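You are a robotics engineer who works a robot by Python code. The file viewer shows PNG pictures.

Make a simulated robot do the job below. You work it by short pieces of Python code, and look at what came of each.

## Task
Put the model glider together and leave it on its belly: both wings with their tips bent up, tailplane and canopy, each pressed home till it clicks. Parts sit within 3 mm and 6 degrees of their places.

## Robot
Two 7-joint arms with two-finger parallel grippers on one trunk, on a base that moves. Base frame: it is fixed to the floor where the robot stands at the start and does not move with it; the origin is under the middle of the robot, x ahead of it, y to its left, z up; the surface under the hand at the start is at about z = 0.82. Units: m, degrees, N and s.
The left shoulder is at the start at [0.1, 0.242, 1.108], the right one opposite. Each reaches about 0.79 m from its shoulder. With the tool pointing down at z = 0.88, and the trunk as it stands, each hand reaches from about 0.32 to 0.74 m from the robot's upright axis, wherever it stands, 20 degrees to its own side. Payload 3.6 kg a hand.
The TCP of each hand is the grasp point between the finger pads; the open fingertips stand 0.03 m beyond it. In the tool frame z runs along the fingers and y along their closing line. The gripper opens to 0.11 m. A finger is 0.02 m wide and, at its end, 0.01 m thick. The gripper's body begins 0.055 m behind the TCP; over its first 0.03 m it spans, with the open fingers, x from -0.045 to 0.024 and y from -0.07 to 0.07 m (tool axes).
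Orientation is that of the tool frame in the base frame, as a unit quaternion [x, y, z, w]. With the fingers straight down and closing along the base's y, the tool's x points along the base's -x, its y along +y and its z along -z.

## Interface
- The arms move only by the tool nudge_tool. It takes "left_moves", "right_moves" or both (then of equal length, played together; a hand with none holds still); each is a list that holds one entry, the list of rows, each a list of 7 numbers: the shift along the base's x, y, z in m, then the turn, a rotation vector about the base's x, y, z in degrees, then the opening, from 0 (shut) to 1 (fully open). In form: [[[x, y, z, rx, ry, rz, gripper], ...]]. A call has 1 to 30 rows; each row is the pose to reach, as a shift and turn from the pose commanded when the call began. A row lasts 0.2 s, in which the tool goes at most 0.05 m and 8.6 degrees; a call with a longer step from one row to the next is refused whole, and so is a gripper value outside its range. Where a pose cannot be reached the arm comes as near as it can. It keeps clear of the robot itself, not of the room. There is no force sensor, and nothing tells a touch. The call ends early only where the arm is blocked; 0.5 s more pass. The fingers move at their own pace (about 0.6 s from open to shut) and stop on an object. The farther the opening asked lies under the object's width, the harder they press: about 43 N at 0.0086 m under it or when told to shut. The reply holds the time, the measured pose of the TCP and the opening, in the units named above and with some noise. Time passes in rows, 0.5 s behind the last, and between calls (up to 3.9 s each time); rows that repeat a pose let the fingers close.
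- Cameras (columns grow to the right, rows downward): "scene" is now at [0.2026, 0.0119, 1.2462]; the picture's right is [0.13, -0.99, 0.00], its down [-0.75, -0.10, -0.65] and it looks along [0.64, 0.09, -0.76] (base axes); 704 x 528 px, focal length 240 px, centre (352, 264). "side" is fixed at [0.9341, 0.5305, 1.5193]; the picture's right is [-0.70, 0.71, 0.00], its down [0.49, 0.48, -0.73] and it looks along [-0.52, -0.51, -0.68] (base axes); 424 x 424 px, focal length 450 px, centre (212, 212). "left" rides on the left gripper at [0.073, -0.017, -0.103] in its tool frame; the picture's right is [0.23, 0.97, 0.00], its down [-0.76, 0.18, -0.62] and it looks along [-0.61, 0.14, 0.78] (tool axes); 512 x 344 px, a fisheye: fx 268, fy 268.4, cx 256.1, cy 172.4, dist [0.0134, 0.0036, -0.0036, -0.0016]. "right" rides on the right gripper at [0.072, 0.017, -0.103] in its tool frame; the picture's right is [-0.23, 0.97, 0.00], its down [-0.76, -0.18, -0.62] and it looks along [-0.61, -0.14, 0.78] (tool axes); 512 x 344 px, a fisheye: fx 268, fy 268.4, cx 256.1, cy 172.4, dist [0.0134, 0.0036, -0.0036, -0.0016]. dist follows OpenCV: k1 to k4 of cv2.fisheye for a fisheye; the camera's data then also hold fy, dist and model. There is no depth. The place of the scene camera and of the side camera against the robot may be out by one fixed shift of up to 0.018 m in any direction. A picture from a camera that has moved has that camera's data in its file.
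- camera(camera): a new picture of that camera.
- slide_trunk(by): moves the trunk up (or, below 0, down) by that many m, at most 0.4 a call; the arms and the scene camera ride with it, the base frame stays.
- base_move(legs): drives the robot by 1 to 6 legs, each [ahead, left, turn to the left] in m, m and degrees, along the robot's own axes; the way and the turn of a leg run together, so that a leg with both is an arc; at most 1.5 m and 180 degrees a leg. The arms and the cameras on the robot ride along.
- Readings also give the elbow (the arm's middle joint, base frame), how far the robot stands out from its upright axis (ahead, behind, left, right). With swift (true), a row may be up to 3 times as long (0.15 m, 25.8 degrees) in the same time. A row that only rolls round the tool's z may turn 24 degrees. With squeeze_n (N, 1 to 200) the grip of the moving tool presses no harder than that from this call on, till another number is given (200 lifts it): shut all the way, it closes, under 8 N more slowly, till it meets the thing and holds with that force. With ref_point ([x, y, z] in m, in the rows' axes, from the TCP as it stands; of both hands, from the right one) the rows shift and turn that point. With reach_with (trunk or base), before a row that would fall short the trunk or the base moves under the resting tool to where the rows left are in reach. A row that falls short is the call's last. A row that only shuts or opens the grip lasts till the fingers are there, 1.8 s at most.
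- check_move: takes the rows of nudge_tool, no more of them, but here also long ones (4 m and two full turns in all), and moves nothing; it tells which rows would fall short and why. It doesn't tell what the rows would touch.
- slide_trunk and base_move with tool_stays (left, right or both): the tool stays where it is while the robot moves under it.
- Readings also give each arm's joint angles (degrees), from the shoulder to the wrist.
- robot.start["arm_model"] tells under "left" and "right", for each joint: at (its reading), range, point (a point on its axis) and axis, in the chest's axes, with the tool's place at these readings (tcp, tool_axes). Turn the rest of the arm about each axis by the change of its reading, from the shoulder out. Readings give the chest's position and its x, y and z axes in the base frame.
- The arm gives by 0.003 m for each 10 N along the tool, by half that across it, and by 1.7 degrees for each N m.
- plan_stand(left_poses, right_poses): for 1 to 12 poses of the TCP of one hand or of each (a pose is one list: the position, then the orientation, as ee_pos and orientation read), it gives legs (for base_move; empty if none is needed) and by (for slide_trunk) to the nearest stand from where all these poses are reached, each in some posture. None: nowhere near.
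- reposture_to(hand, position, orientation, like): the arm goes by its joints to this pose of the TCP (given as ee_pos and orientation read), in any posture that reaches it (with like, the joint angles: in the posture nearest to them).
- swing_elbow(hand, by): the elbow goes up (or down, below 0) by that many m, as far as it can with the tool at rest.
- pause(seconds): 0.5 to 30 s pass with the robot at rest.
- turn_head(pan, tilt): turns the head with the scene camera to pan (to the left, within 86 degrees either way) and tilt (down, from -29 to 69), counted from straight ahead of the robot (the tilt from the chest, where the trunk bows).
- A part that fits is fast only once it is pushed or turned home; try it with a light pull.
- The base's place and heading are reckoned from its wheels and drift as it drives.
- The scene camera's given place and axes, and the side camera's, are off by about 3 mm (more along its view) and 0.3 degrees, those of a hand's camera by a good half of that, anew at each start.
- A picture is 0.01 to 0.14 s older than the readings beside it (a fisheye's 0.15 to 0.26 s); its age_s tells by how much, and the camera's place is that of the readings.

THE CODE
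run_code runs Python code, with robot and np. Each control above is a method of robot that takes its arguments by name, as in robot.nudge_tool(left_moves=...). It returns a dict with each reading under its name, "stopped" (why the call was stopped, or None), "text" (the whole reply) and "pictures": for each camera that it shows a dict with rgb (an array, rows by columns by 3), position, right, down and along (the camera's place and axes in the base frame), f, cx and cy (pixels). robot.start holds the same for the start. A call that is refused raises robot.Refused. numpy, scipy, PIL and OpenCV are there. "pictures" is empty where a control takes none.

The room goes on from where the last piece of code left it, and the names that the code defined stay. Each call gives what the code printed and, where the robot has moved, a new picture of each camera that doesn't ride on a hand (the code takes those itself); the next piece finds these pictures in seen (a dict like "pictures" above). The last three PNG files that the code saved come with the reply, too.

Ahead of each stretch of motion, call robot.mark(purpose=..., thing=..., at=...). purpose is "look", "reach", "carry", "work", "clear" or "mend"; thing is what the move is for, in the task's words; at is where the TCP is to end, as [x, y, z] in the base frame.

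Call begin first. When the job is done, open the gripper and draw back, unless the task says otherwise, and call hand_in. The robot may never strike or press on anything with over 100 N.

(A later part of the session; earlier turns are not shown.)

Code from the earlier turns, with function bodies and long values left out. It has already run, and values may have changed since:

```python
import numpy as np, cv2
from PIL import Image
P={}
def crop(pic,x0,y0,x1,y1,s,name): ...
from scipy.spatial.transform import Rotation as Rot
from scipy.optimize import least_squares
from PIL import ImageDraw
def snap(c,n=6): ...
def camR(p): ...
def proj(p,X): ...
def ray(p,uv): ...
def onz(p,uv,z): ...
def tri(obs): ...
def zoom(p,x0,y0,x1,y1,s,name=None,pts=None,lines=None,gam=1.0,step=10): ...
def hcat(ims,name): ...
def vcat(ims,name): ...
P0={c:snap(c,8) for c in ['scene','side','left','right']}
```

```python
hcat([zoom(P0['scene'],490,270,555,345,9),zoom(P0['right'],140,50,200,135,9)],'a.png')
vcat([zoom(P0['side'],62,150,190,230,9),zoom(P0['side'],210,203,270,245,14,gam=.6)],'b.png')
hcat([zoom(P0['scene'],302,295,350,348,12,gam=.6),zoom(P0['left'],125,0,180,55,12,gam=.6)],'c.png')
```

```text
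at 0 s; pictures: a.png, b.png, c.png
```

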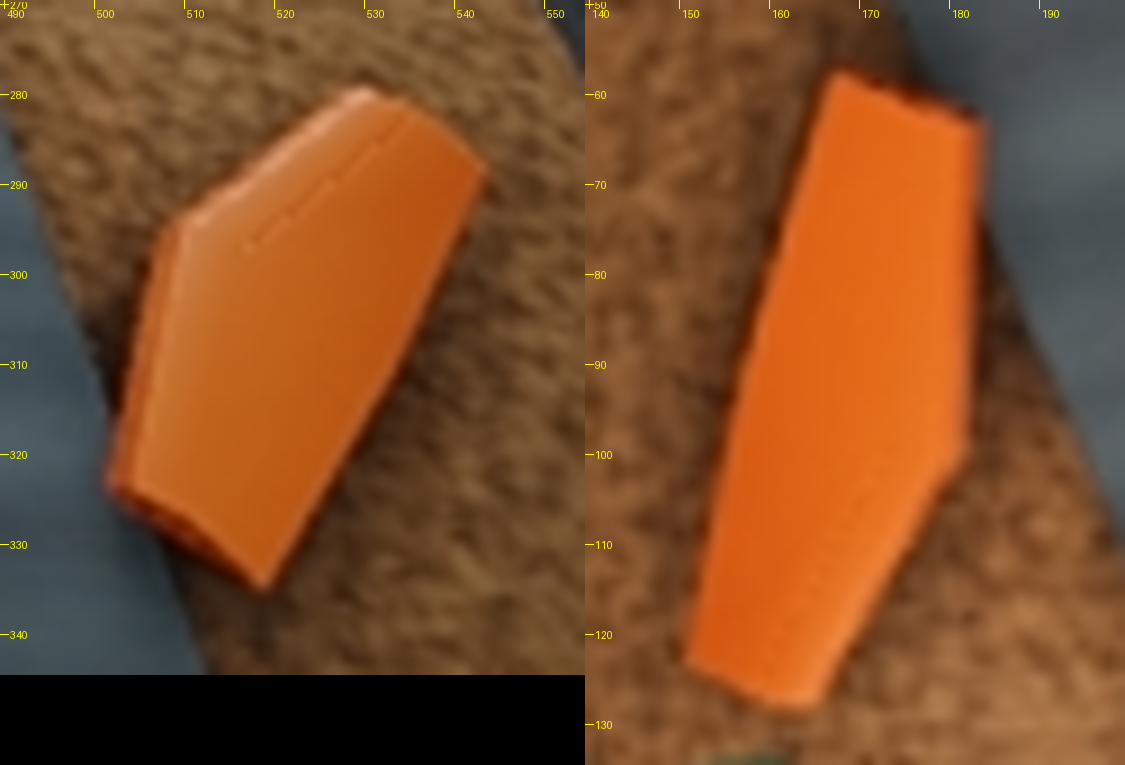

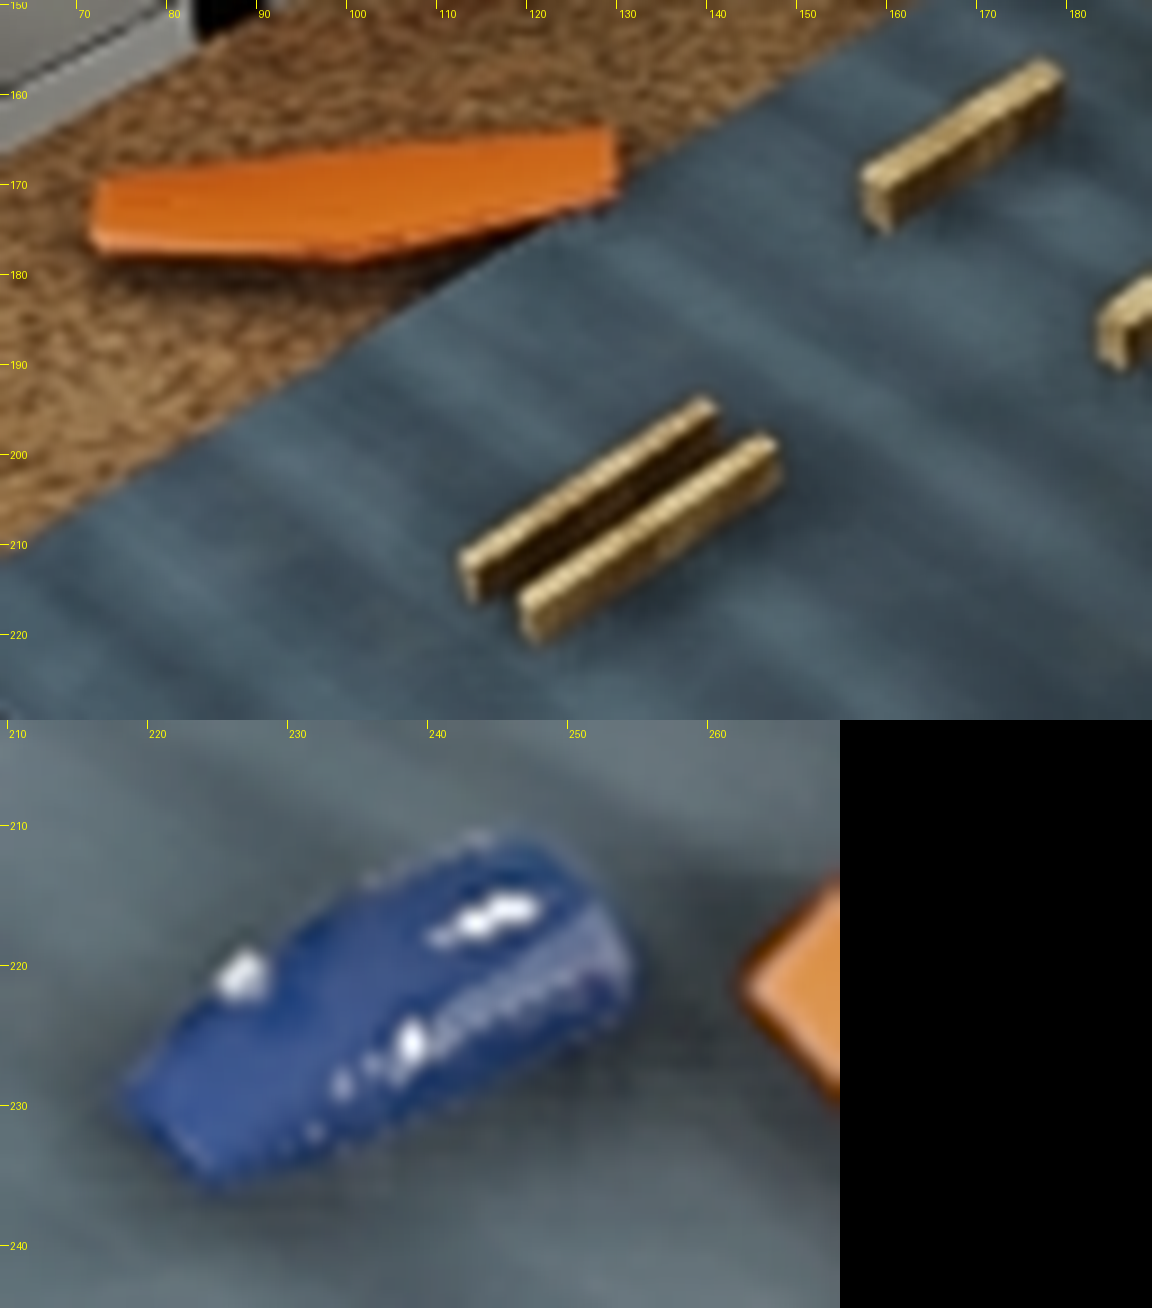

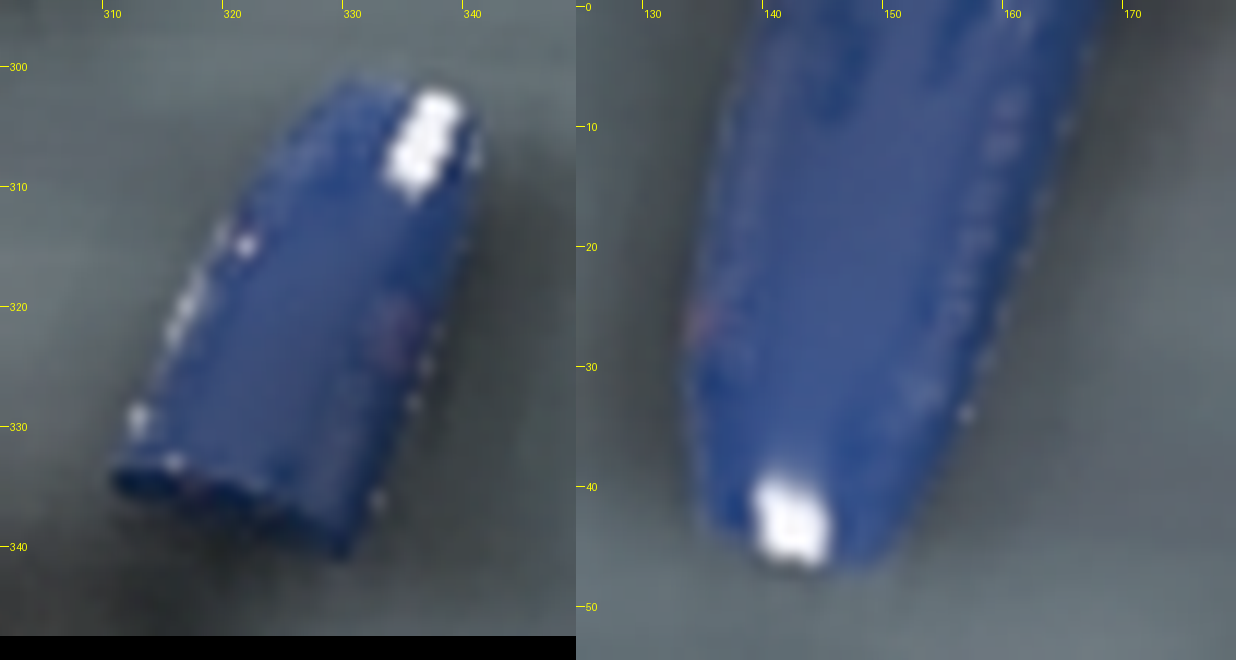

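```python
O={
'fRb':{'scene':(332.0,227.0),'left':(157.8,165.5)},
'fRs':{'scene':(318.5,228.5),'left':(174.6,164.2),'right':(406.5,120.6)},
'fCb':{'scene':(364.75,215.4),'side':(115.8,281.6),'right':(356.9,156.4)},
'fCs':{'scene':(350.6,216.9),'side':(132.8,287.4),'left':(136.6,180.6)},
'fTb':{'scene':(251.25,202.5),'side':(245.4,310.5),'left':(259.6,203.9),'right':(482.5,124.2)},
'fTs':{'side':(260.2,315.6),'left':(276.2,203.1),'right':(491.6,119.5)},
'ArT':{'scene':(304.1,263.4),'side':(221.6,275.9),'left':(191.3,109.3),'right':(409.8,71.2)},
'ArL':{'scene':(295.4,295.6),'side':(248.9,249.6),'left':(195.3,54),'right':(407.6,25.9)},
'AbT':{'scene':(226.8,263.4),'side':(301.4,323.9),'left':(304.5,119.3),'right':(477.6,56.6)},
'AbL':{'scene':(214.2,286.2),'side':(319.75,300.5),'left':(315.5,81.7),'right':(479.4,27.4)},
'AtT':{'scene':(210.5,259.8),'side':(317.75,329.0),'left':(324.5,125),'right':(491.2,56.6)},
'AtL':{'scene':(201.8,273.2),'side':(330,313.5),'left':(332.8,102.3),'right':(492.6,38.4)},
'Aps':{'scene':(308.2,274.2),'side':(227,261.25),'left':(181.7,89.3),'right':(402.1,55.8)},
'Apb':{'scene':(304.9,286.9),'side':(237.1,252.5),'left':(182.2,68),'right':(401.6,38.6)},
'BrT':{'scene':(191.9,320.4),'side':(344,278.4),'left':(333.7,31.3)},
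'BrL':{'scene':(164.4,368.2),'side':(365.5,251)},
'BbT':{'scene':(282.6,332.1),'side':(273.6,232.6)},
'BbL':{'scene':(272.1,369.2),'side':(289.6,215.75)},
'BtT':{'scene':(297.8,331.4),'side':(262.9,221.75)},
'BtL':{'scene':(292.4,355.5),'side':(273.75,210.9)},
'Bps':{'scene':(172.9,336.2),'side':(360.75,270.25),'left':(351.5,11.3)},
'Bpb':{'scene':(161.4,355.1),'side':(368.75,260.6)},
'TfT':{'scene':(543.7,288.2),'right':(150.5,122.8),'side':(72.3,169.5)},
'TfL':{'scene':(529.7,279),'right':(165.4,128.2),'side':(71.7,177)},
'Tap':{'scene':(508.2,294.5),'right':(182.5,100),'side':(100.6,178.6)},
'TnL':{'scene':(501.5,323.6),'right':(184.3,62.8),'side':(130.3,171.5)},
'TnT':{'scene':(518.9,335.3),'right':(167.6,57.3),'side':(129.5,163.5)},
}
# mat corners
zs=[zoom(P0['scene'],120,385,160,415,8),zoom(P0['scene'],525,420,565,450,8),zoom(P0['scene'],455,225,495,255,8),zoom(P0['scene'],215,215,255,245,8)]
z2=[zoom(P0['side'],370,240,410,270,8),zoom(P0['side'],155,130,195,160,8),zoom(P0['side'],35,205,75,235,8),zoom(P0['side'],260,385,300,415,8)]
z3=[zoom(P0['left'],0,125,40,155,8),zoom(P0['left'],290,165,330,195,8),zoom(P0['right'],205,148,245,178,8)]
vcat([hcat(zs,'t.png'),hcat(z2,'t.png'),hcat(z3,'t.png')],'a.png')
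import os; os.remove('t.png')
def adj(p,x):
    q=dict(p); R=Rot.from_rotvec(x[3:6]).as_matrix()@camR(p); q['position']=p['position']+x[:3]
    q['right'],q['down'],q['along']=R.T; return q
cams=['scene','side','left','right']
def bundle(O):
    names=list(O); X0=np.array([tri([(P0[c],np.array(uv)) for c,uv in O[n].items()])[0] for n in names])
    sp={'scene':.01,'side':.01,'left':.0015,'right':.0015}; sr={'scene':.3,'side':.3,'left':.2,'right':.2}
    def res(x):
        C={c:adj(P0[c],x[6*i:6*i+6]) for i,c in enumerate(cams)}; X=x[24:].reshape(-1,3); r=[]
        for i,c in enumerate(cams): r+=list(x[6*i:6*i+3]/sp[c])+list(x[6*i+3:6*i+6]/np.radians(sr[c]))
        for n,Xi in zip(names,X):
            for c,uv in O[n].items(): r+=list((proj(C[c],Xi)[0]-uv)/.4)
        return np.array(r)
    s=least_squares(res,np.r_[np.zeros(24),X0.ravel()],loss='soft_l1')
    C={c:adj(P0[c],s.x[6*i:6*i+6]) for i,c in enumerate(cams)}
    for i,c in enumerate(cams): print(c,s.x[6*i:6*i+3],np.degrees(s.x[6*i+3:6*i+6]))
    X=dict(zip(names,s.x[24:].reshape(-1,3)))
    for n in names: print(n,X[n],[np.round(proj(C[c],X[n])[0]-uv,1).tolist() for c,uv in O[n].items()])
    return C,X,s.x[:24].reshape(4,6)
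C0,X0,cx0=bundle(O)
```

```text
scene [ 0.0122 -0.004  -0.0044] [ 0.4716  0.1228 -0.0038]
side [ 0.0048 -0.003  -0.0031] [-0.0254 -0.1217  0.008 ]
left [-0.0007  0.0001  0.    ] [ 0.038   0.088  -0.2238]
right [0.0004 0.0001 0.0001] [-0.1787 -0.1312  0.1423]
fRb [0.6426 0.1164 0.8647] [[-0.1, 0.1], [-0.0, 0.1]]
fRs [0.631  0.1459 0.8672] [[0.1, -0.0], [0.0, -0.0], [0.1, 0.0]]
fCb [0.6973 0.0426 0.8641] [[0.3, -0.1], [0.0, 0.0], [0.1, -0.1]]
fCs [0.6844 0.0766 0.8661] [[0.2, -0.0], [0.1, 0.0], [0.1, 0.1]]
fTb [0.6188 0.2832 0.9365] [[0.1, 0.0], [0.0, -0.0], [0.0, 0.0], [0.0, 0.0]]
fTs [0.6108 0.3055 0.9377] [[-0.1, -0.0], [0.1, -0.1], [0.0, 0.0]]
ArT [0.5407 0.1605 0.8438] [[0.1, -0.1], [0.2, 0.1], [-0.1, -0.1], [0.0, -0.0]]
ArL [0.4551 0.1553 0.8461] [[-0.2, 0.1], [0.4, 0.3], [-0.8, -0.0], [0.0, 0.1]]
AbT [0.52   0.331  0.8426] [[-0.1, -0.1], [-0.1, 0.0], [-0.0, -0.1], [0.0, -0.1]]
AbL [0.4578 0.3266 0.8448] [[-0.3, -0.3], [0.3, 0.0], [-0.3, 0.1], [-0.6, -0.3]]
AtT [0.5161 0.3603 0.8548] [[0.3, -0.1], [0.1, -0.0], [0.2, 0.1], [-0.1, -0.2]]
AtL [0.477  0.3581 0.8567] [[-0.1, 0.1], [-0.0, -0.0], [-0.1, 0.1], [0.0, -0.0]]
Aps [0.5094 0.1434 0.8465] [[-0.1, 0.2], [-0.5, 0.0], [-0.1, -0.4], [0.5, 0.4]]
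Apb [0.4775 0.1417 0.8466] [[-0.0, 0.0], [-0.3, -0.4], [0.6, -0.2], [-0.1, 0.3]]
BrT [0.3812 0.3292 0.8422] [[0.4, 0.0], [0.2, -0.1], [0.1, 0.1]]
BrL [0.2958 0.3231 0.8466] [[-0.0, 0.0], [-0.1, 0.0]]
BbT [0.3805 0.1573 0.8423] [[-0.1, 0.0], [-0.2, -0.0]]
BbL [0.3173 0.1525 0.8448] [[0.2, -0.1], [0.6, -0.0]]
BtT [0.3805 0.1274 0.8536] [[-0.1, 0.0], [-0.1, -0.0]]
BtL [0.3391 0.1239 0.855 ] [[0.1, -0.0], [0.2, 0.0]]
Bps [0.3467 0.3421 0.847 ] [[-0.1, 0.1], [-0.3, 0.0], [0.0, 0.1]]
Bpb [0.3142 0.3408 0.8471] [[-0.1, 0.0], [-0.1, 0.0]]
TfT [ 0.5486 -0.3453  0.8293] [[0.9, -0.0], [0.5, -0.0], [0.1, 0.2]]
TfL [ 0.5671 -0.3197  0.8318] [[-0.7, 0.1], [-0.2, -0.0], [-0.2, -0.3]]
Tap [ 0.5208 -0.264   0.8312] [[-0.8, 0.2], [-0.3, 0.4], [0.1, -0.2]]
TnL [ 0.4535 -0.2353  0.8308] [[-0.1, -0.0], [0.0, -0.1], [-0.3, -0.1]]
TnT [ 0.4348 -0.261   0.8304] [[0.3, -0.3], [-0.0, -0.2], [0.2, 0.4]]
at 0 s; pictures: a.png
```

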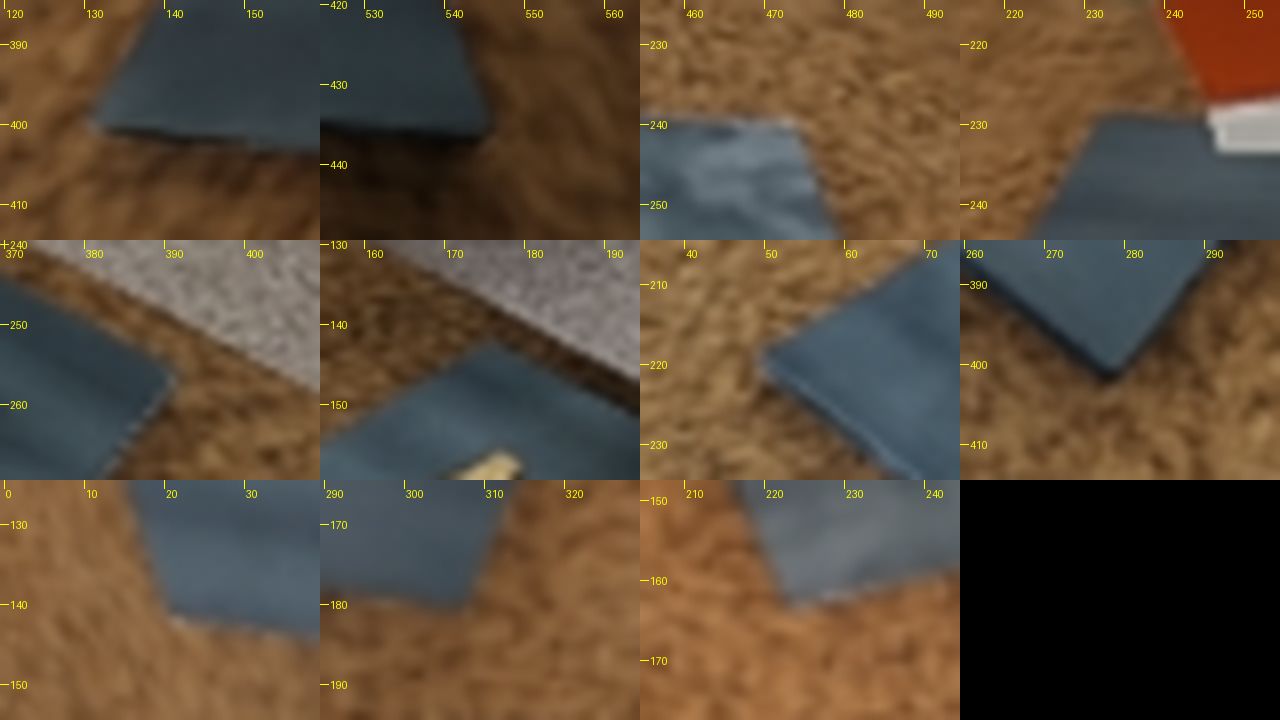

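```python
O.update({
'mNL':{'scene':(130.5,399.5),'side':(391.3,256.5)},
'mNR':{'scene':(546,435.3),'side':(176,142.3)},
'mFR':{'scene':(474.3,239.8),'side':(49.3,218.6),'left':(20,142),'right':(223,163.3)},
'mFL':{'scene':(231.8,228.7),'side':(278.3,400),'left':(307.3,180.3)},
'nose':{'scene':(389.3,219.7),'side':(87.6,277.8),'right':(324.5,162.3)},
# wing plate corners, near side (glider's right)
'pRRb':{'scene':(309.8,233.7),'left':(188,158),'right':(413.5,112.7)},
'pRRt':{'scene':(308.5,224.7),'left':(187.5,169.7),'right':(419,120)},
'pRFb':{'scene':(338,230.2),'left':(151,161)},
'pRFt':{'scene':(337.3,221.6),'left':(148.5,172)},
# canopy plate
'cFR':{'scene':(372,218.8),'side':(113.5,271.5),'right':(347.6,153.8)},
'cFL':{'scene':(368.3,212.2),'side':(104.7,287.8),'right':(352.5,163.5)},
'cRR':{'scene':(346.7,221),'side':(144.5,282),'left':(139.7,173.3)},
'cRL':{'scene':(344.2,214.8),'side':(134.7,298.5),'left':(147,185.5)},
# fin
'finBF':{'scene':(271.7,224),'left':(239.8,174.5),'right':(454.5,110.3)},
'finBR':{'scene':(245.5,228),'left':(277,170.7),'right':(476,99.5)},
'tailB':{'scene':(246.5,233.3),'left':(277,163),'right':(473,94.8)},
'tFR':{'side':(241,305),'left':(251.8,201),'right':(477.5,123)},
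'tRR':{'side':(268,313.7),'left':(283,199.5),'right':(495,115)},
'tFL':{'left':(253,206.5),'right':(478.5,129),'scene':(256,200.7)},
'belR':{'scene':(307.3,239.7),'left':(195.5,152),'right':(413,107.5)},
'nsR':{'scene':(376.5,230.5),'right':(337.3,144)},
})
C0,X0,cx0=bundle(O)
```

```text
scene [ 0.0124 -0.0023 -0.0041] [ 0.3395  0.1377 -0.1046]
side [ 0.0074 -0.0018 -0.004 ] [-0.0371  0.0469  0.0634]
left [-0.0007 -0.0001 -0.0002] [ 0.1149  0.0311 -0.186 ]
right [0.0003 0.0002 0.0004] [-0.2009 -0.1952  0.1711]
fRb [0.6436 0.1166 0.8639] [[-0.1, 0.1], [-0.1, 0.1]]
fRs [0.6317 0.1463 0.8669] [[0.0, -0.0], [0.0, -0.0], [0.0, -0.0]]
fCb [0.6983 0.043  0.8636] [[0.1, -0.1], [-0.0, 0.0], [0.1, -0.1]]
fCs [0.6853 0.0769 0.8655] [[0.2, 0.0], [0.0, -0.0], [0.1, 0.0]]
fTb [0.6195 0.2838 0.9361] [[0.0, -0.0], [0.1, -0.0], [0.1, 0.0], [-0.2, 0.1]]
fTs [0.6115 0.3061 0.9373] [[-0.1, -0.1], [0.2, -0.0], [-0.1, 0.1]]
ArT [0.5412 0.1609 0.8435] [[0.0, -0.2], [0.2, 0.1], [-0.2, -0.1], [0.0, -0.0]]
ArL [0.4555 0.1556 0.846 ] [[-0.2, 0.1], [0.5, 0.3], [-0.8, -0.0], [0.0, 0.2]]
AbT [0.5205 0.3314 0.8423] [[-0.3, -0.1], [-0.2, 0.1], [-0.1, -0.1], [-0.0, -0.1]]
AbL [0.4582 0.327  0.8447] [[-0.4, -0.3], [0.2, 0.0], [-0.3, 0.1], [-0.6, -0.3]]
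AtT [0.5165 0.3607 0.8546] [[0.1, -0.1], [0.0, -0.0], [0.1, 0.1], [-0.2, -0.1]]
AtL [0.4774 0.3584 0.8565] [[-0.3, 0.1], [-0.1, 0.0], [-0.1, 0.1], [-0.0, 0.0]]
Aps [0.5099 0.1437 0.8463] [[-0.2, 0.2], [-0.5, 0.1], [-0.1, -0.4], [0.5, 0.4]]
Apb [0.4779 0.142  0.8464] [[-0.0, 0.0], [-0.2, -0.4], [0.6, -0.2], [-0.1, 0.3]]
BrT [0.3816 0.3295 0.8423] [[0.2, 0.1], [0.2, -0.1], [0.1, 0.1]]
BrL [0.2963 0.3231 0.847 ] [[-0.1, 0.0], [-0.2, 0.1]]
BbT [0.3808 0.1576 0.8425] [[-0.1, 0.0], [-0.1, -0.0]]
BbL [0.3175 0.1529 0.8453] [[0.3, -0.1], [0.7, -0.0]]
BtT [0.3808 0.1277 0.8538] [[0.0, -0.0], [0.0, 0.0]]
BtL [0.3393 0.1243 0.8554] [[0.2, -0.1], [0.3, 0.0]]
Bps [0.3471 0.3423 0.8472] [[-0.3, 0.1], [-0.5, 0.0], [0.0, 0.1]]
Bpb [0.3147 0.3409 0.8474] [[-0.2, 0.0], [-0.2, 0.1]]
TfT [ 0.5494 -0.3461  0.8287] [[0.6, -0.1], [0.4, -0.1], [0.0, 0.2]]
TfL [ 0.568  -0.3203  0.8312] [[-0.9, 0.0], [-0.3, -0.1], [-0.3, -0.3]]
Tap [ 0.5215 -0.2645  0.8306] [[-0.9, 0.2], [-0.4, 0.3], [0.1, -0.2]]
TnL [ 0.4541 -0.2357  0.8304] [[-0.1, -0.1], [-0.1, -0.2], [-0.2, -0.0]]
TnT [ 0.4353 -0.2615  0.8299] [[0.2, -0.4], [-0.1, -0.2], [0.2, 0.5]]
mNL [0.251  0.3624 0.8256] [[0.2, -0.0], [0.3, -0.1]]
mNR [ 0.2859 -0.2535  0.8274] [[-0.1, 0.1], [-0.2, -0.1]]
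mFR [ 0.6821 -0.2324  0.827 ] [[0.2, 0.1], [-0.1, -0.1], [0.1, -0.2], [0.4, 0.0]]
mFL [0.6468 0.3835 0.8271] [[0.8, 0.1], [0.3, -0.0], [0.0, 0.2]]
nose [ 0.7205 -0.0211  0.8379] [[0.4, 0.1], [0.4, 0.1], [0.0, 0.5]]
pRRb [0.6219 0.1662 0.8574] [[0.1, -0.1], [0.1, 0.1], [-0.1, -0.2]]
pRRt [0.63   0.1695 0.8766] [[-0.3, 0.3], [-0.1, -0.2], [0.0, 0.6]]
pRFb [0.6428 0.1023 0.8564] [[-0.0, 0.1], [-0.0, 0.0]]
pRFt [0.65   0.1041 0.8767] [[-0.0, 0.0], [-0.0, 0.0]]
cFR [0.6871 0.0229 0.8649] [[0.6, -0.4], [0.6, 0.2], [-0.1, 0.0]]
cFL [0.7191 0.0356 0.858 ] [[0.1, 0.1], [-0.2, -0.0], [0.3, -0.2]]
cRR [0.6643 0.0845 0.8685] [[-0.2, 0.2], [-0.0, 0.1], [-0.2, 0.1]]
cRL [0.6965 0.0952 0.8612] [[-0.0, 0.1], [-0.2, -0.2], [0.2, 0.0]]
finBF [0.6171 0.2521 0.881 ] [[-0.0, 0.2], [-0.1, -0.2], [0.2, 0.6]]
finBR [0.5971 0.3066 0.8811] [[0.1, -0.1], [0.1, -0.0], [0.0, -0.0]]
tailB [0.5911 0.3056 0.8702] [[0.1, 0.0], [0.0, 0.3], [-0.0, -0.3]]
tFR [0.6165 0.2716 0.9352] [[-0.1, 0.0], [-0.0, -0.4], [0.4, 0.3]]
tRR [0.6015 0.3128 0.9385] [[-0.2, 0.0], [0.0, -0.1], [0.2, -0.1]]
tFL [0.6278 0.276  0.9357] [[0.1, 0.3], [-0.0, -0.6], [0.2, -0.0]]
belR [0.6213 0.1751 0.8381] [[0.0, -0.3], [0.1, -0.0], [-0.2, -0.2]]
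nsR [0.6848 0.0107 0.8289] [[-0.1, -0.1], [-0.1, -0.0]]
at 0 s; pictures: none, as the robot has not moved
```

```python
def unit(v): v=np.array(v,float); return v/np.linalg.norm(v)
fx=unit((X0['fCb']-X0['fCs'])+(X0['fTb']-X0['fTs'])+(X0['cFR']-X0['cRR'])+(X0['cFL']-X0['cRL']))
# symmetry plane from centre-line points
Q=np.array([X0[k] for k in ['fCb','fCs','fTb','fTs','nose']]); 
fy=unit((X0['cFL']-X0['cFR'])+(X0['cRL']-X0['cRR'])); fy=unit(fy-fx*(fx@fy)); fz=np.cross(fx,fy)
print('from plate',Rot.from_matrix(np.array([fx,fy,fz]).T).as_euler('ZYX',degrees=True))
n=np.linalg.svd(Q-Q.mean(0))[2][2]; print('plane normal',n, (Q-Q.mean(0))@n)
RF=np.array([fx,fy,fz]).T; oF=X0['fCs']
for k in X0:
    if k[0] in 'fnpctb': print(k,np.round((X0[k]-oF)@RF*1000,1))
print('table edge',onz(C0['scene'],(33,411),.82),onz(C0['scene'],(666,469),.82),onz(C0['scene'],(497,186),.82))
# rests
for nm,a,b in [('rail1 near',(433.5,296),(146.3,198.3)),('rail1 far',(430,264.5),(120.5,216.5)),('rail2 near',(445.5,296),(139.7,194.5)),('t1 near',(428,379),(204,172.5)),('t2 far',(477,341),(159,169.3)),('t2 near',(488,383),(177,157.5))]:
    print(nm,tri([(C0['scene'],np.array(a)),(C0['side'],np.array(b))]))
print('canopy front',tri([(C0['scene'],np.array((335.3,302))),(C0['side'],np.array((221,232.5))),(C0['left'],np.array((142.5,46))),(C0['right'],np.array((365.5,28)))]))
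print('canopy rear',tri([(C0['scene'],np.array((321.5,335))),(C0['side'],np.array((251,215)))]))
vcat([zoom(P0['scene'],0,0,260,230,4),],'a.png')
zoom(P0['side'],110,0,424,240,4,'b.png',step=20)
```

```text
from plate [-69.5081   3.0047 -11.663 ]
plane normal [ 0.9261  0.3492 -0.1426] [-0.0006 -0.0011  0.0001  0.0003  0.0012]
fRb [-51.7 -23.8  -9.3]
fRs [-83.7 -24.8  -8.2]
fCb [36.4  0.3  0. ]
fCs [0. 0. 0.]
fTb [-220.2   -1.4   60.1]
fTs [-244.    -1.1   60.1]
nose [105.5   3.1 -22. ]
pRRb [-105.2  -24.9  -19.1]
pRRt [-106.5  -20.2    1.4]
pRFb [-38.1 -28.1 -17.2]
pRFt [-38.4 -24.9   4.2]
cFR [ 51.2 -17.4  -1.5]
cFL [50.8 17.8 -1.3]
cRR [-14.6 -17.2  -1.3]
cRL [-13.   17.6  -1.5]
finBF [-188.5   -3.7    5. ]
finBR [-246.5   -2.7    2.2]
tailB [-247.1   -6.4   -9.8]
tFR [-209.9   -8.3   58.2]
tRR [-253.8   -8.1   59.3]
tFL [-210.1    3.5   61.2]
belR [-112.8  -18.3  -37.9]
nsR [ 63.7 -16.5 -37.4]
table edge [0.2178 0.5047 0.82  ] [ 0.2691 -0.4017  0.82  ] [ 0.9532 -0.3557  0.82  ]
rail1 near (array([ 0.4958, -0.1166,  0.839 ]), [[1.3, -0.8], [1.1, 0.7]])
rail1 far (array([ 0.5747, -0.1128,  0.8403]), [[-0.1, 0.1], [-0.1, -0.1]])
rail2 near (array([ 0.498 , -0.1392,  0.839 ]), [[0.9, -0.5], [0.7, 0.5]])
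t1 near (array([ 0.3367, -0.0927,  0.8397]), [[0.6, -0.3], [0.4, 0.2]])
t2 far (array([ 0.4078, -0.1785,  0.8426]), [[0.0, -0.0], [0.0, 0.0]])
t2 near (array([ 0.3425, -0.1838,  0.8407]), [[0.8, -0.3], [0.4, 0.3]])
canopy front (array([0.4554, 0.0773, 0.8394]), [[-0.4, -0.1], [0.1, 0.1], [-0.2, -0.4], [-0.4, 0.3]])
canopy rear (array([0.3799, 0.0897, 0.8485]), [[-1.8, 0.9], [-1.5, -0.3]])
at 0 s; pictures: a.png, b.png
```

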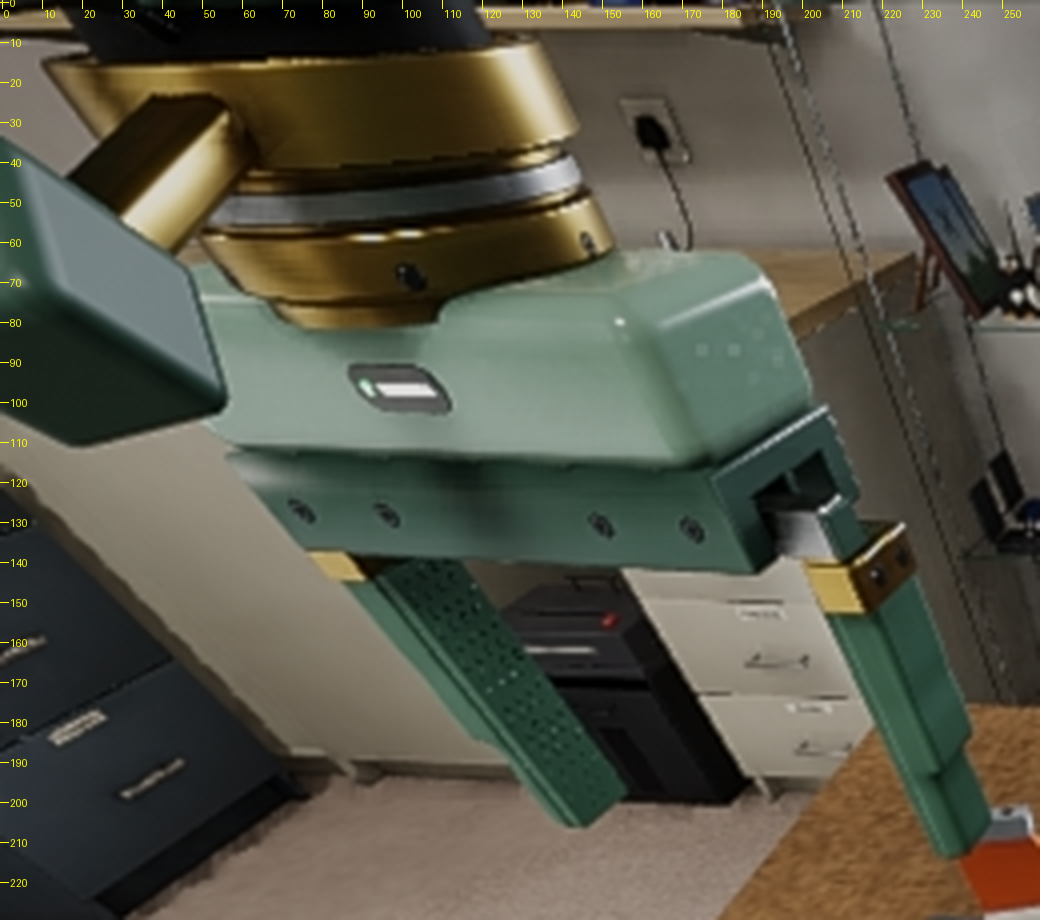

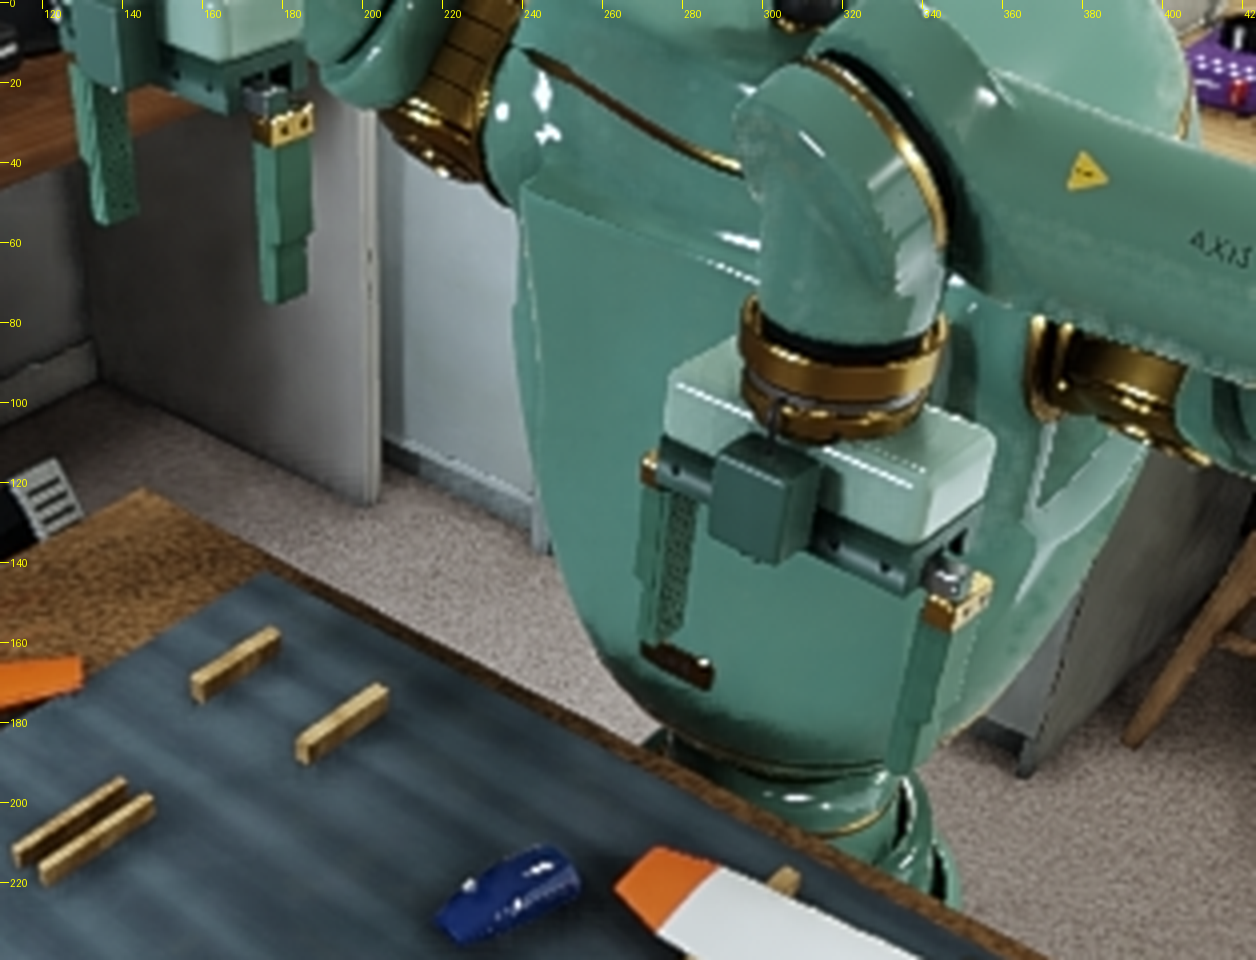

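```python
def T_(R,p):
    T=np.eye(4); T[:3,:3]=R; T[:3,3]=p; return T
def eul(y,p=0,r=0): return Rot.from_euler('ZYX',[y,p,r],degrees=True).as_matrix()
def Tr(x=0,y=0,z=0): return T_(np.eye(3),[x,y,z])
inv=np.linalg.inv
def ap(T,X): return np.array(X)@T[:3,:3].T+T[:3,3]
def pose7(T): return list(map(float,T[:3,3]))+list(map(float,Rot.from_matrix(T[:3,:3]).as_quat()))
def axes(x,z):
    z=unit(z); x=unit(np.array(x)-z*(z@np.array(x))); return np.array([x,np.cross(z,x),z]).T
def Th(r,h): return T_(Rot.from_quat(r[h+'_orientation']).as_matrix(),r[h+'_ee_pos'])
TF0=T_(eul(-69.5,3.0,-9.5),X0['fCs'])
def gripF(X,Z,al):
    a=np.radians(al); return T_(axes([-np.cos(a),0,np.sin(a)],[-np.sin(a),0,-np.cos(a)]),[X,0,Z])
GF=gripF(.015,-.001,30)
TF1=T_(eul(167),[.46,0,.865])
# wing frames: x forward, y left, z up; origin on the root between the pegs
def wingframe(rT,rL,ps,pb,yaw):
    R=eul(yaw); m=(ps+pb)/2; r=(rT+rL)/2; o=m+R[:,1]*((r-m)@R[:,1]); return T_(R,o)
TA0=wingframe(X0['ArT'],X0['ArL'],X0['Aps'],X0['Apb'],183.5)
TB0=wingframe(X0['BrT'],X0['BrL'],X0['Bps'],X0['Bpb'],184.0)
for W,T in (('A',TA0),('B',TB0)):
    print(W,T[:3,3],{k:np.round(ap(inv(T),X0[k])*1000,1).tolist() for k in X0 if k[0]==W})
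for nm,uv,T in [('A in',(277.5,302),TA0),('A in',(290,260),TA0),('A out',(223,300),TA0),('B in',(182,380.5),TB0),('B in',(213.5,317.5),TB0),('B out',(250.5,386.5),TB0)]:
    print(nm,np.round(ap(inv(T),onz(C0['scene'],uv,.8415))*1000,1))
def gripW(side,s,al,d=.018):  # side=+1 left wing (span +y), -1 right wing
    a=np.radians(al); z=np.array([0,-side*np.sin(a),-np.cos(a)]); x=np.array([0,-side*np.cos(a),np.sin(a)])
    return T_(axes(x,z),np.array([-.005,side*s,0])-d*z)
def seatW(side,dih=10): return T_(eul(0,0,side*dih),[-.0677,side*.024,-.009])
GA=gripW(-1,.018,38); GB=gripW(1,.018,38)
Rp=[TF0@GF,TF1@GF,TB0@GB,TF1@seatW(1)@GB, TF1@T_(axes([0,1,0],[0,0,-1]),[-.232,0,.085]), T_(axes([1,0,0],[0,0,-1]),[.5,-.28,.855])]
Lp=[TA0@GA,TF1@seatW(-1)@GA,TF1@gripF(.018,.03,20)]
for T in Rp: print(robot.plan_stand(right_poses=[pose7(T)])['text'])
for T in Lp: print(robot.plan_stand(left_poses=[pose7(T)])['text'])
print(robot.plan_stand(left_poses=[pose7(T) for T in Lp],right_poses=[pose7(T) for T in Rp])['text'])
```

```text
A [0.493  0.1579 0.8464] {'ArT': [-48.3, -0.0, -2.9], 'ArL': [37.5, 0.0, -0.4], 'AbT': [-38.1, -171.5, -4.0], 'AbL': [24.4, -170.9, -1.7], 'AtT': [-35.9, -201.0, 8.2], 'AtL': [3.3, -201.1, 10.1], 'Aps': [-16.0, 15.2, -0.1], 'Apb': [16.0, 14.9, 0.1]}
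B [0.332  0.3258 0.8473] {'BrT': [-49.7, -0.2, -4.9], 'BrL': [35.8, 0.2, -0.3], 'BbT': [-37.0, 171.2, -4.7], 'BbL': [26.5, 171.5, -2.0], 'BtT': [-34.9, 201.0, 6.5], 'BtL': [6.8, 201.5, 8.1], 'Bps': [-16.2, -15.3, -0.1], 'Bpb': [16.2, -16.3, 0.1]}
A in [ 51.3 -32.5  -4.9]
A in [-57.4 -34.1  -4.9]
A out [  53.9 -140.2   -4.9]
B in [50.5 34.1 -5.8]
B in [-58.3  35.9  -5.8]
B out [ 52.5 143.7  -5.8]
legs: [[0.0, -0.075, 0.0], [0.0, 0.0, 30.0]]
by: -0.1
legs: []
by: 0.0
legs: []
by: -0.1
legs: []
by: 0.0
legs: [[0.0, 0.075, 0.0], [0.0, 0.0, 30.0]]
by: 0.0
legs: []
by: 0.0
legs: []
by: 0.0
legs: []
by: 0.0
legs: []
by: 0.0
legs: [[0.0, -0.075, 0.0], [0.0, 0.0, 30.0]]
by: -0.1
at 0 s; pictures: scene, side
```

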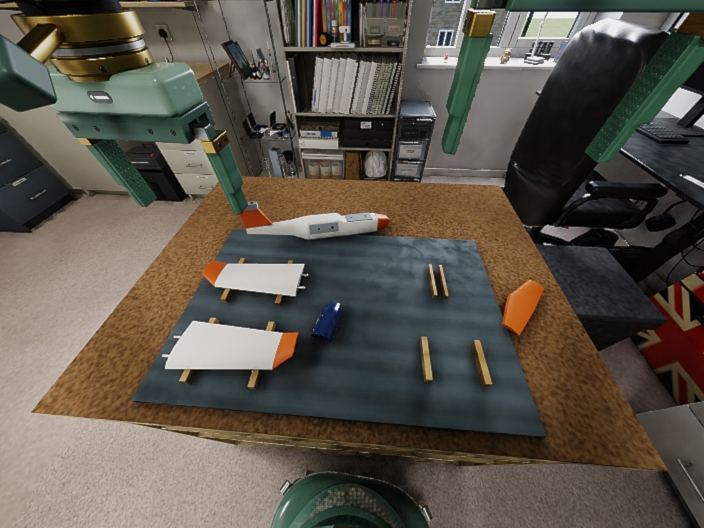

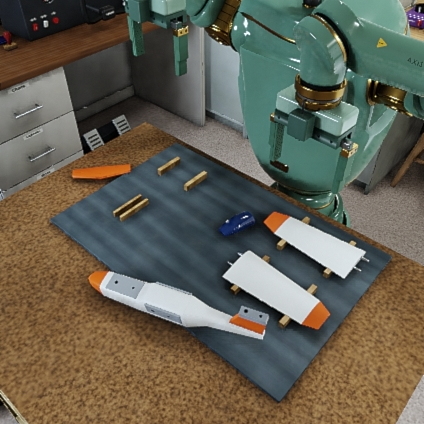

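```python
AM=robot.start['arm_model']
def chestT(r): return T_(np.array(r['chest axes']).T,r['chest position'])
def fk(h,q,Tc):
    m=AM[h]; T=np.eye(4); pts=[]
    for i in range(7):
        a=unit(m['axis'][i]); p=np.array(m['point'][i]); pts.append(ap(Tc@T,p))
        R=Rot.from_rotvec(a*np.radians(q[i]-m['at'][i])).as_matrix(); T=T@T_(R,p-R@p)
    U,S,Vt=np.linalg.svd(np.array(m['tool_axes']).T)
    return Tc@T@T_(U@Vt,m['tcp']),np.array(pts)
def ik(h,T,q0,Tc,w=.002):
    lo,hi=np.array(AM[h]['range']).T
    def res(q):
        F,_=fk(h,q,Tc); return np.r_[(F[:3,3]-T[:3,3])*1000,np.degrees(Rot.from_matrix(F[:3,:3]@T[:3,:3].T).as_rotvec())*2,w*(q-q0)]
    s=least_squares(res,np.clip(q0,lo+1.01,hi-1.01),bounds=(lo+1,hi-1)); return s.x,np.linalg.norm(s.fun[:6])
S=robot.start; Tc0=chestT(S)
def interp(Ta,Tb,t,rv=None):
    if rv is None: rv=Rot.from_matrix(Tb[:3,:3]@Ta[:3,:3].T).as_rotvec()
    return T_(Rot.from_rotvec(rv*t).as_matrix()@Ta[:3,:3],Ta[:3,3]*(1-t)+Tb[:3,3]*t)
def walk(h,Ts,q,Tc,names=None):
    T=fk(h,q,Tc)[0]
    for i,Tn in enumerate(Ts):
        em=0
        for t in np.linspace(0,1,7)[1:]:
            q,e=ik(h,interp(T,Tn,t),q,Tc); em=max(em,e)
        T=Tn; pts=fk(h,q,Tc)[1]
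        print(h,names[i] if names else i,np.round(q),'err %.1f/%.1f'%(e,em),'elb',np.round(pts[3],2),'wr',np.round(pts[5],2))
    return q
def gripW2(side,s,al,d=.02):  # camera on the tip side
    a=np.radians(al); z=np.array([0,-side*np.sin(a),-np.cos(a)]); x=np.array([0,side*np.cos(a),-np.sin(a)])
    return T_(axes(x,z),np.array([-.006,side*s,0])-d*z)
GA=gripW2(-1,.017,20); GB=gripW2(1,.017,25)
GC1=T_(axes([-1,0,0],[0,0,-1]),[-.07,0,0]); GC2=T_(axes([1,0,0],[0,0,-1]),[-.07,0,0])
qL=np.array(S['left_joint angles']); qR=np.array(S['right_joint angles'])
for G in (GC1,GC2):
    walk('left',[TF0@G,TF1@G,TA0@GA,TF1@seatW(-1)@GA],qL,Tc0,['pickF','setF','pickA','insA'])
for sh in (0,.1):
    Tc=Tr(0,sh,0)@Tc0
    for rv in (1,-1):
        mid=T_(eul(rv*90)@Th(S,'right')[:3,:3],[.42,-.05,1.0])
        walk('right',[mid,TF1@GF,TB0@GB,TF1@seatW(1)@GB],qR,Tc,['mid','hold','pickB','insB'])
```

```text
left pickF [  97.   -4.  -83.   11.  123. -117.  -15.] err 1.3/1.3 elb [0.41 0.19 1.08] wr [0.69 0.14 1.06]
left setF [  85.    5.  -74.   78.  112. -123.  -81.] err 0.0/0.0 elb [0.4  0.24 1.02] wr [ 0.53 -0.02  1.06]
left pickA [ 79.  50. -71. 108. 114. -93.  -5.] err 0.0/0.0 elb [0.3  0.46 1.03] wr [0.49 0.25 1.04]
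left insA [  90.   17.  -79.   83.  117. -106.   -5.] err 0.0/0.0 elb [0.4  0.31 1.04] wr [0.55 0.06 1.07]
left pickF [ 100.   -4. -115.   11.  154. -112.  162.] err 1.3/1.3 elb [0.41 0.19 1.08] wr [0.69 0.14 1.06]
left setF [102.   6. -99.  78. 121. -98.  89.] err 0.0/0.0 elb [0.41 0.25 1.1 ] wr [ 0.53 -0.02  1.06]
left pickA [ 85.  51. -78. 108. 115. -88.  -7.] err 0.0/0.0 elb [0.31 0.47 1.05] wr [0.49 0.25 1.04]
left insA [  94.   17.  -85.   83.  118. -101.   -7.] err 0.0/0.0 elb [0.4  0.31 1.06] wr [0.55 0.06 1.07]
right mid [ 158.   12. -129.  129.  -90.   47. -171.] err 47.3/47.3 elb [ 0.29 -0.28  1.35] wr [ 0.35 -0.07  1.17]
right hold [ 152.  -22. -146.  126. -152.   32. -171.] err 42.4/47.4 elb [ 0.3  -0.11  1.31] wr [ 0.34 -0.03  1.03]
right pickB [  99.  -22. -103.   82. -121.   53. -171.] err 25.1/40.6 elb [ 0.38 -0.1   1.08] wr [0.33 0.18 1.02]
right insB [ 137.   11. -145.  110.  -90.   25. -171.] err 25.5/25.5 elb [ 0.37 -0.28  1.26] wr [ 0.47 -0.11  1.05]
right mid [ 119.   23.  -92.  112. -108.  107.  -35.] err 0.0/0.0 elb [ 0.38 -0.34  1.19] wr [ 0.42 -0.05  1.19]
right hold [ 100.    7. -102.  114. -163.  117.   82.] err 0.0/0.0 elb [ 0.41 -0.25  1.08] wr [0.35 0.02 1.03]
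right pickB [  85.  -22.  -90.   77. -131.   72.  166.] err 16.7/16.7 elb [ 0.36 -0.1   1.02] wr [0.35 0.19 1.03]
right insB [  97.   29.  -91.   99. -118.   86.  147.] err 0.0/0.0 elb [ 0.38 -0.37  1.08] wr [ 0.51 -0.11  1.06]
right mid [ 169.   18. -146.  140.  -97.   39. -171.] err 53.0/53.0 elb [ 0.24 -0.22  1.37] wr [ 0.34 -0.05  1.16]
right hold [ 155.  -22. -146.  138. -147.   49. -171.] err 60.7/60.7 elb [ 0.29 -0.01  1.32] wr [0.29 0.03 1.03]
right pickB [ 123.  -18. -118.   97.  -90.   35. -171.] err 1.8/28.7 elb [ 0.37 -0.02  1.2 ] wr [0.34 0.22 1.04]
right insB [ 137.   30. -146.  117. -109.   33. -171.] err 33.9/33.9 elb [ 0.34 -0.28  1.24] wr [ 0.45 -0.1   1.05]
right mid [ 122.   42.  -95.  122. -109.  108.  -46.] err 0.0/0.0 elb [ 0.34 -0.33  1.19] wr [ 0.42 -0.05  1.19]
right hold [ 103.   26. -107.  128. -163.  111.   84.] err 0.0/0.0 elb [ 0.39 -0.25  1.1 ] wr [0.35 0.02 1.03]
right pickB [  65.  -12.  -73.   96. -163.  110.  145.] err 0.0/0.0 elb [ 0.34 -0.05  0.93] wr [0.35 0.22 1.04]
right insB [  71.   39.  -55.  104. -144.  115.  120.] err 0.0/0.0 elb [ 0.33 -0.32  0.98] wr [ 0.51 -0.11  1.06]
at 0 s; pictures: none, as the robot has not moved
```

```python
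TF1=T_(eul(-135),[.46,-.06,.865]); TF2=T_(eul(165),[.44,-.02,.865])
cen=ap(TF0,[-.066,0,-.009]); print(cen)
TLpick=T_(eul(-69.5,3)@axes([-1,0,0],[0,0,-1]),cen); TLpick=TLpick@Tr(0,0,-.015)
GC=inv(TF0)@TLpick
GA=gripW2(-1,.017,20); GB=gripW2(1,.017,20)
mid=T_(eul(-20)@axes([1,0,0],[0,0,-1]),[.42,.15,.97])
q=walk('left',[TLpick,TF1@GC,mid,TB0@GB,TF1@seatW(1)@GB,T_(eul(20)@axes([1,0,0],[0,0,-1]),[.5,.1,.97]),TA0@GA,TF2@seatW(-1)@GA],qL,Tc0,['pickF','setF','mid','pickB','insB','mid','pickA','insA'])
mid=T_(eul(-70)@Th(S,'right')[:3,:3],[.42,-.15,1.05])
q=walk('right',[mid,TF1@GF,TF2@GF],qR,Tc0,['mid','hold1','hold2'])

def state(n=6):
    rs=[robot.camera(camera='side') for i in range(n)]; o={'r':rs[-1]}
    for h in ('left','right'):
        o[h]=T_(Rot.from_quat([r[h+'_orientation'] for r in rs]).mean().as_matrix(),np.mean([r[h+'_ee_pos'] for r in rs],0))
        o[h+'_gap']=np.mean([r[h+'_finger_gap'] for r in rs]); o[h+'_sd']=np.std([r[h+'_ee_pos'] for r in rs],0)
    return o
st=state(10); print(st['left'],st['left_sd'],st['right'],st['right_sd'])
CMD={'left':st['left'].copy(),'right':st['right'].copy()}; GRIP={'left':1.,'right':1.}
def dense(h,Ts,gs=None,blend=.35):
    """way through the poses Ts from the commanded pose, corners rounded; returns dense samples"""
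    Ts=[CMD[h]]+list(Ts); gs=[GRIP[h]]+list(gs if gs is not None else [GRIP[h]]*(len(Ts)-1))
    def mix(a,b,t): return (interp(a[0],b[0],t),a[1]*(1-t)+b[1]*t)
    K=list(zip(Ts,gs)); out=[]; cur=K[0]
    for i in range(1,len(K)):
        if i<len(K)-1:
            a=mix(K[i-1],K[i],1-blend); b=mix(K[i],K[i+1],blend)
            out+=[mix(cur,a,t) for t in np.linspace(0,1,30)[:-1]]
            out+=[mix(mix(a,K[i],t),mix(K[i],b,t),t) for t in np.linspace(0,1,30)[:-1]]; cur=b
        else: out+=[mix(cur,K[i],t) for t in np.linspace(0,1,30)]
    return out
def cost(D,v,w):
    c=[0]
    for a,b in zip(D[:-1],D[1:]):
        c.append(c[-1]+max(np.linalg.norm(a[0][:3,3]-b[0][:3,3])/v,np.degrees(Rot.from_matrix(a[0][:3,:3].T@b[0][:3,:3]).magnitude())/w,abs(a[1]-b[1])/.3,1e-9))
    return np.array(c)
def sample(h,D,c,n):
    sp=np.minimum(1,np.minimum((np.arange(n)+1)/2.5,(n-np.arange(n))/3.)); s=np.cumsum(sp)/sp.sum()*c[-1]; rows=[]; prev=np.zeros(3)
    for x in s:
        i=min(max(np.searchsorted(c,x),1),len(c)-1); t=np.clip((x-c[i-1])/(c[i]-c[i-1]),0,1)
        T=interp(D[i-1][0],D[i][0],t); g=D[i-1][1]*(1-t)+D[i][1]*t
        rv=Rot.from_matrix(T[:3,:3]@CMD[h][:3,:3].T).as_rotvec(degrees=True)
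        rows.append([float(u) for u in np.r_[T[:3,3]-CMD[h][:3,3],rv,np.clip(g,0,1)]])
    return rows
def mkrows(L=None,R=None,gl=None,gr=None,v=.04,w=7.5,n=None,blend=.35):
    Ds={h:dense(h,Ts,g,blend) for h,Ts,g in (('left',L,gl),('right',R,gr)) if Ts is not None}
    cs={h:cost(D,v,w) for h,D in Ds.items()}
    if n is None: n=int(np.ceil(max(c[-1] for c in cs.values())+1.8))
    return {h+'_moves':[sample(h,Ds[h],cs[h],n)] for h in Ds}
def brief(r):
    print('t',r['time_s'],'stopped',r['stopped'],'chest',r['chest position'])
    for h in ('left','right'):
        T=Th(r,h); print(h,T[:3,3],'err mm',np.round((T[:3,3]-CMD[h][:3,3])*1000,1),'deg',np.round(Rot.from_matrix(T[:3,:3]@CMD[h][:3,:3].T).as_rotvec(degrees=True),2),'gap',r[h+'_finger_gap'],'q',r[h+'_joint angles'],'elb',r[h+'_elbow'])
def run(kw,**k):
    r=robot.nudge_tool(**kw,**k)
    for h in ('left','right'):
        if h+'_moves' in kw:
            x=kw[h+'_moves'][0][-1]; CMD[h]=T_(Rot.from_rotvec(x[3:6],degrees=True).as_matrix()@CMD[h][:3,:3],CMD[h][:3,3]+x[:3]); GRIP[h]=x[6]
    brief(r)
    if r['stopped']: print(r['text'])
    return r
def chk(kw):
    r=robot.check_move(**kw); print('rows',len(list(kw.values())[0][0]),'|',r['text']); return r
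def at(T): return [float(x) for x in T[:3,3]]
pre=Tr(-.01,0,.085)@TLpick
kw=mkrows(L=[pre],gl=[.8]); chk(kw); chk(mkrows(L=[pre,TLpick],gl=[.8,.8]))
```

```text
[0.6607 0.1386 0.8601]
left pickF [  93.    9.  -76.   44.  111. -116.    2.] err 0.0/0.0 elb [0.41 0.26 1.06] wr [0.66 0.13 1.06]
left setF [  83.   13.  -75.   94.  104. -114.  -21.] err 0.0/0.0 elb [0.39 0.28 1.01] wr [0.48 0.01 1.06]
left mid [  94.   39.  -69.  123.  143. -136.  -67.] err 0.0/0.0 elb [0.35 0.42 1.08] wr [0.42 0.15 1.16]
left pickB [  64.   62.  -63.  142.  142. -163. -120.] err 0.0/0.0 elb [0.24 0.51 1.01] wr [0.34 0.24 1.04]
left insB [  84.  -10.  -63.   55.  117. -146. -109.] err 0.0/0.0 elb [0.39 0.16 1.02] wr [ 0.57 -0.06  1.07]
left mid [ 100.   27.  -77.  100.  135. -128.  -42.] err 0.0/0.0 elb [0.39 0.36 1.1 ] wr [0.5  0.1  1.16]
left pickA [ 80.  51. -72. 108. 114. -92.  -5.] err 0.0/0.0 elb [0.3  0.47 1.03] wr [0.49 0.25 1.04]
left insA [  91.   15.  -81.   85.  117. -105.   -3.] err 0.0/0.0 elb [0.4  0.29 1.05] wr [0.53 0.04 1.07]
right mid [ 129.   41.  -95.  118. -103.  112.  -70.] err 0.0/0.0 elb [ 0.33 -0.42  1.22] wr [ 0.42 -0.15  1.24]
right hold1 [  87.   41.  -90.  129. -150.   81.   24.] err 0.0/0.0 elb [ 0.34 -0.42  1.04] wr [ 0.38 -0.14  1.03]
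right hold2 [ 102.    9. -104.  120. -163.  119.   88.] err 0.0/0.0 elb [ 0.41 -0.26  1.09] wr [0.33 0.01 1.03]
Traceback (most recent call last):
  File "code10", line 18, in <module>
    st=state(10); print(st['left'],st['left_sd'],st['right'],st['right_sd'])
  File "code10", line 15, in state
    o[h]=T_(Rot.from_quat([r[h+'_orientation'] for r in rs]).mean().as_matrix(),np.mean([r[h+'_ee_pos'] for r in rs],0))
                           ~^^^^^^^^^^^^^^^^^^
KeyError: 'left_orientation'
at 0 s; pictures: none, as the robot has not moved
```

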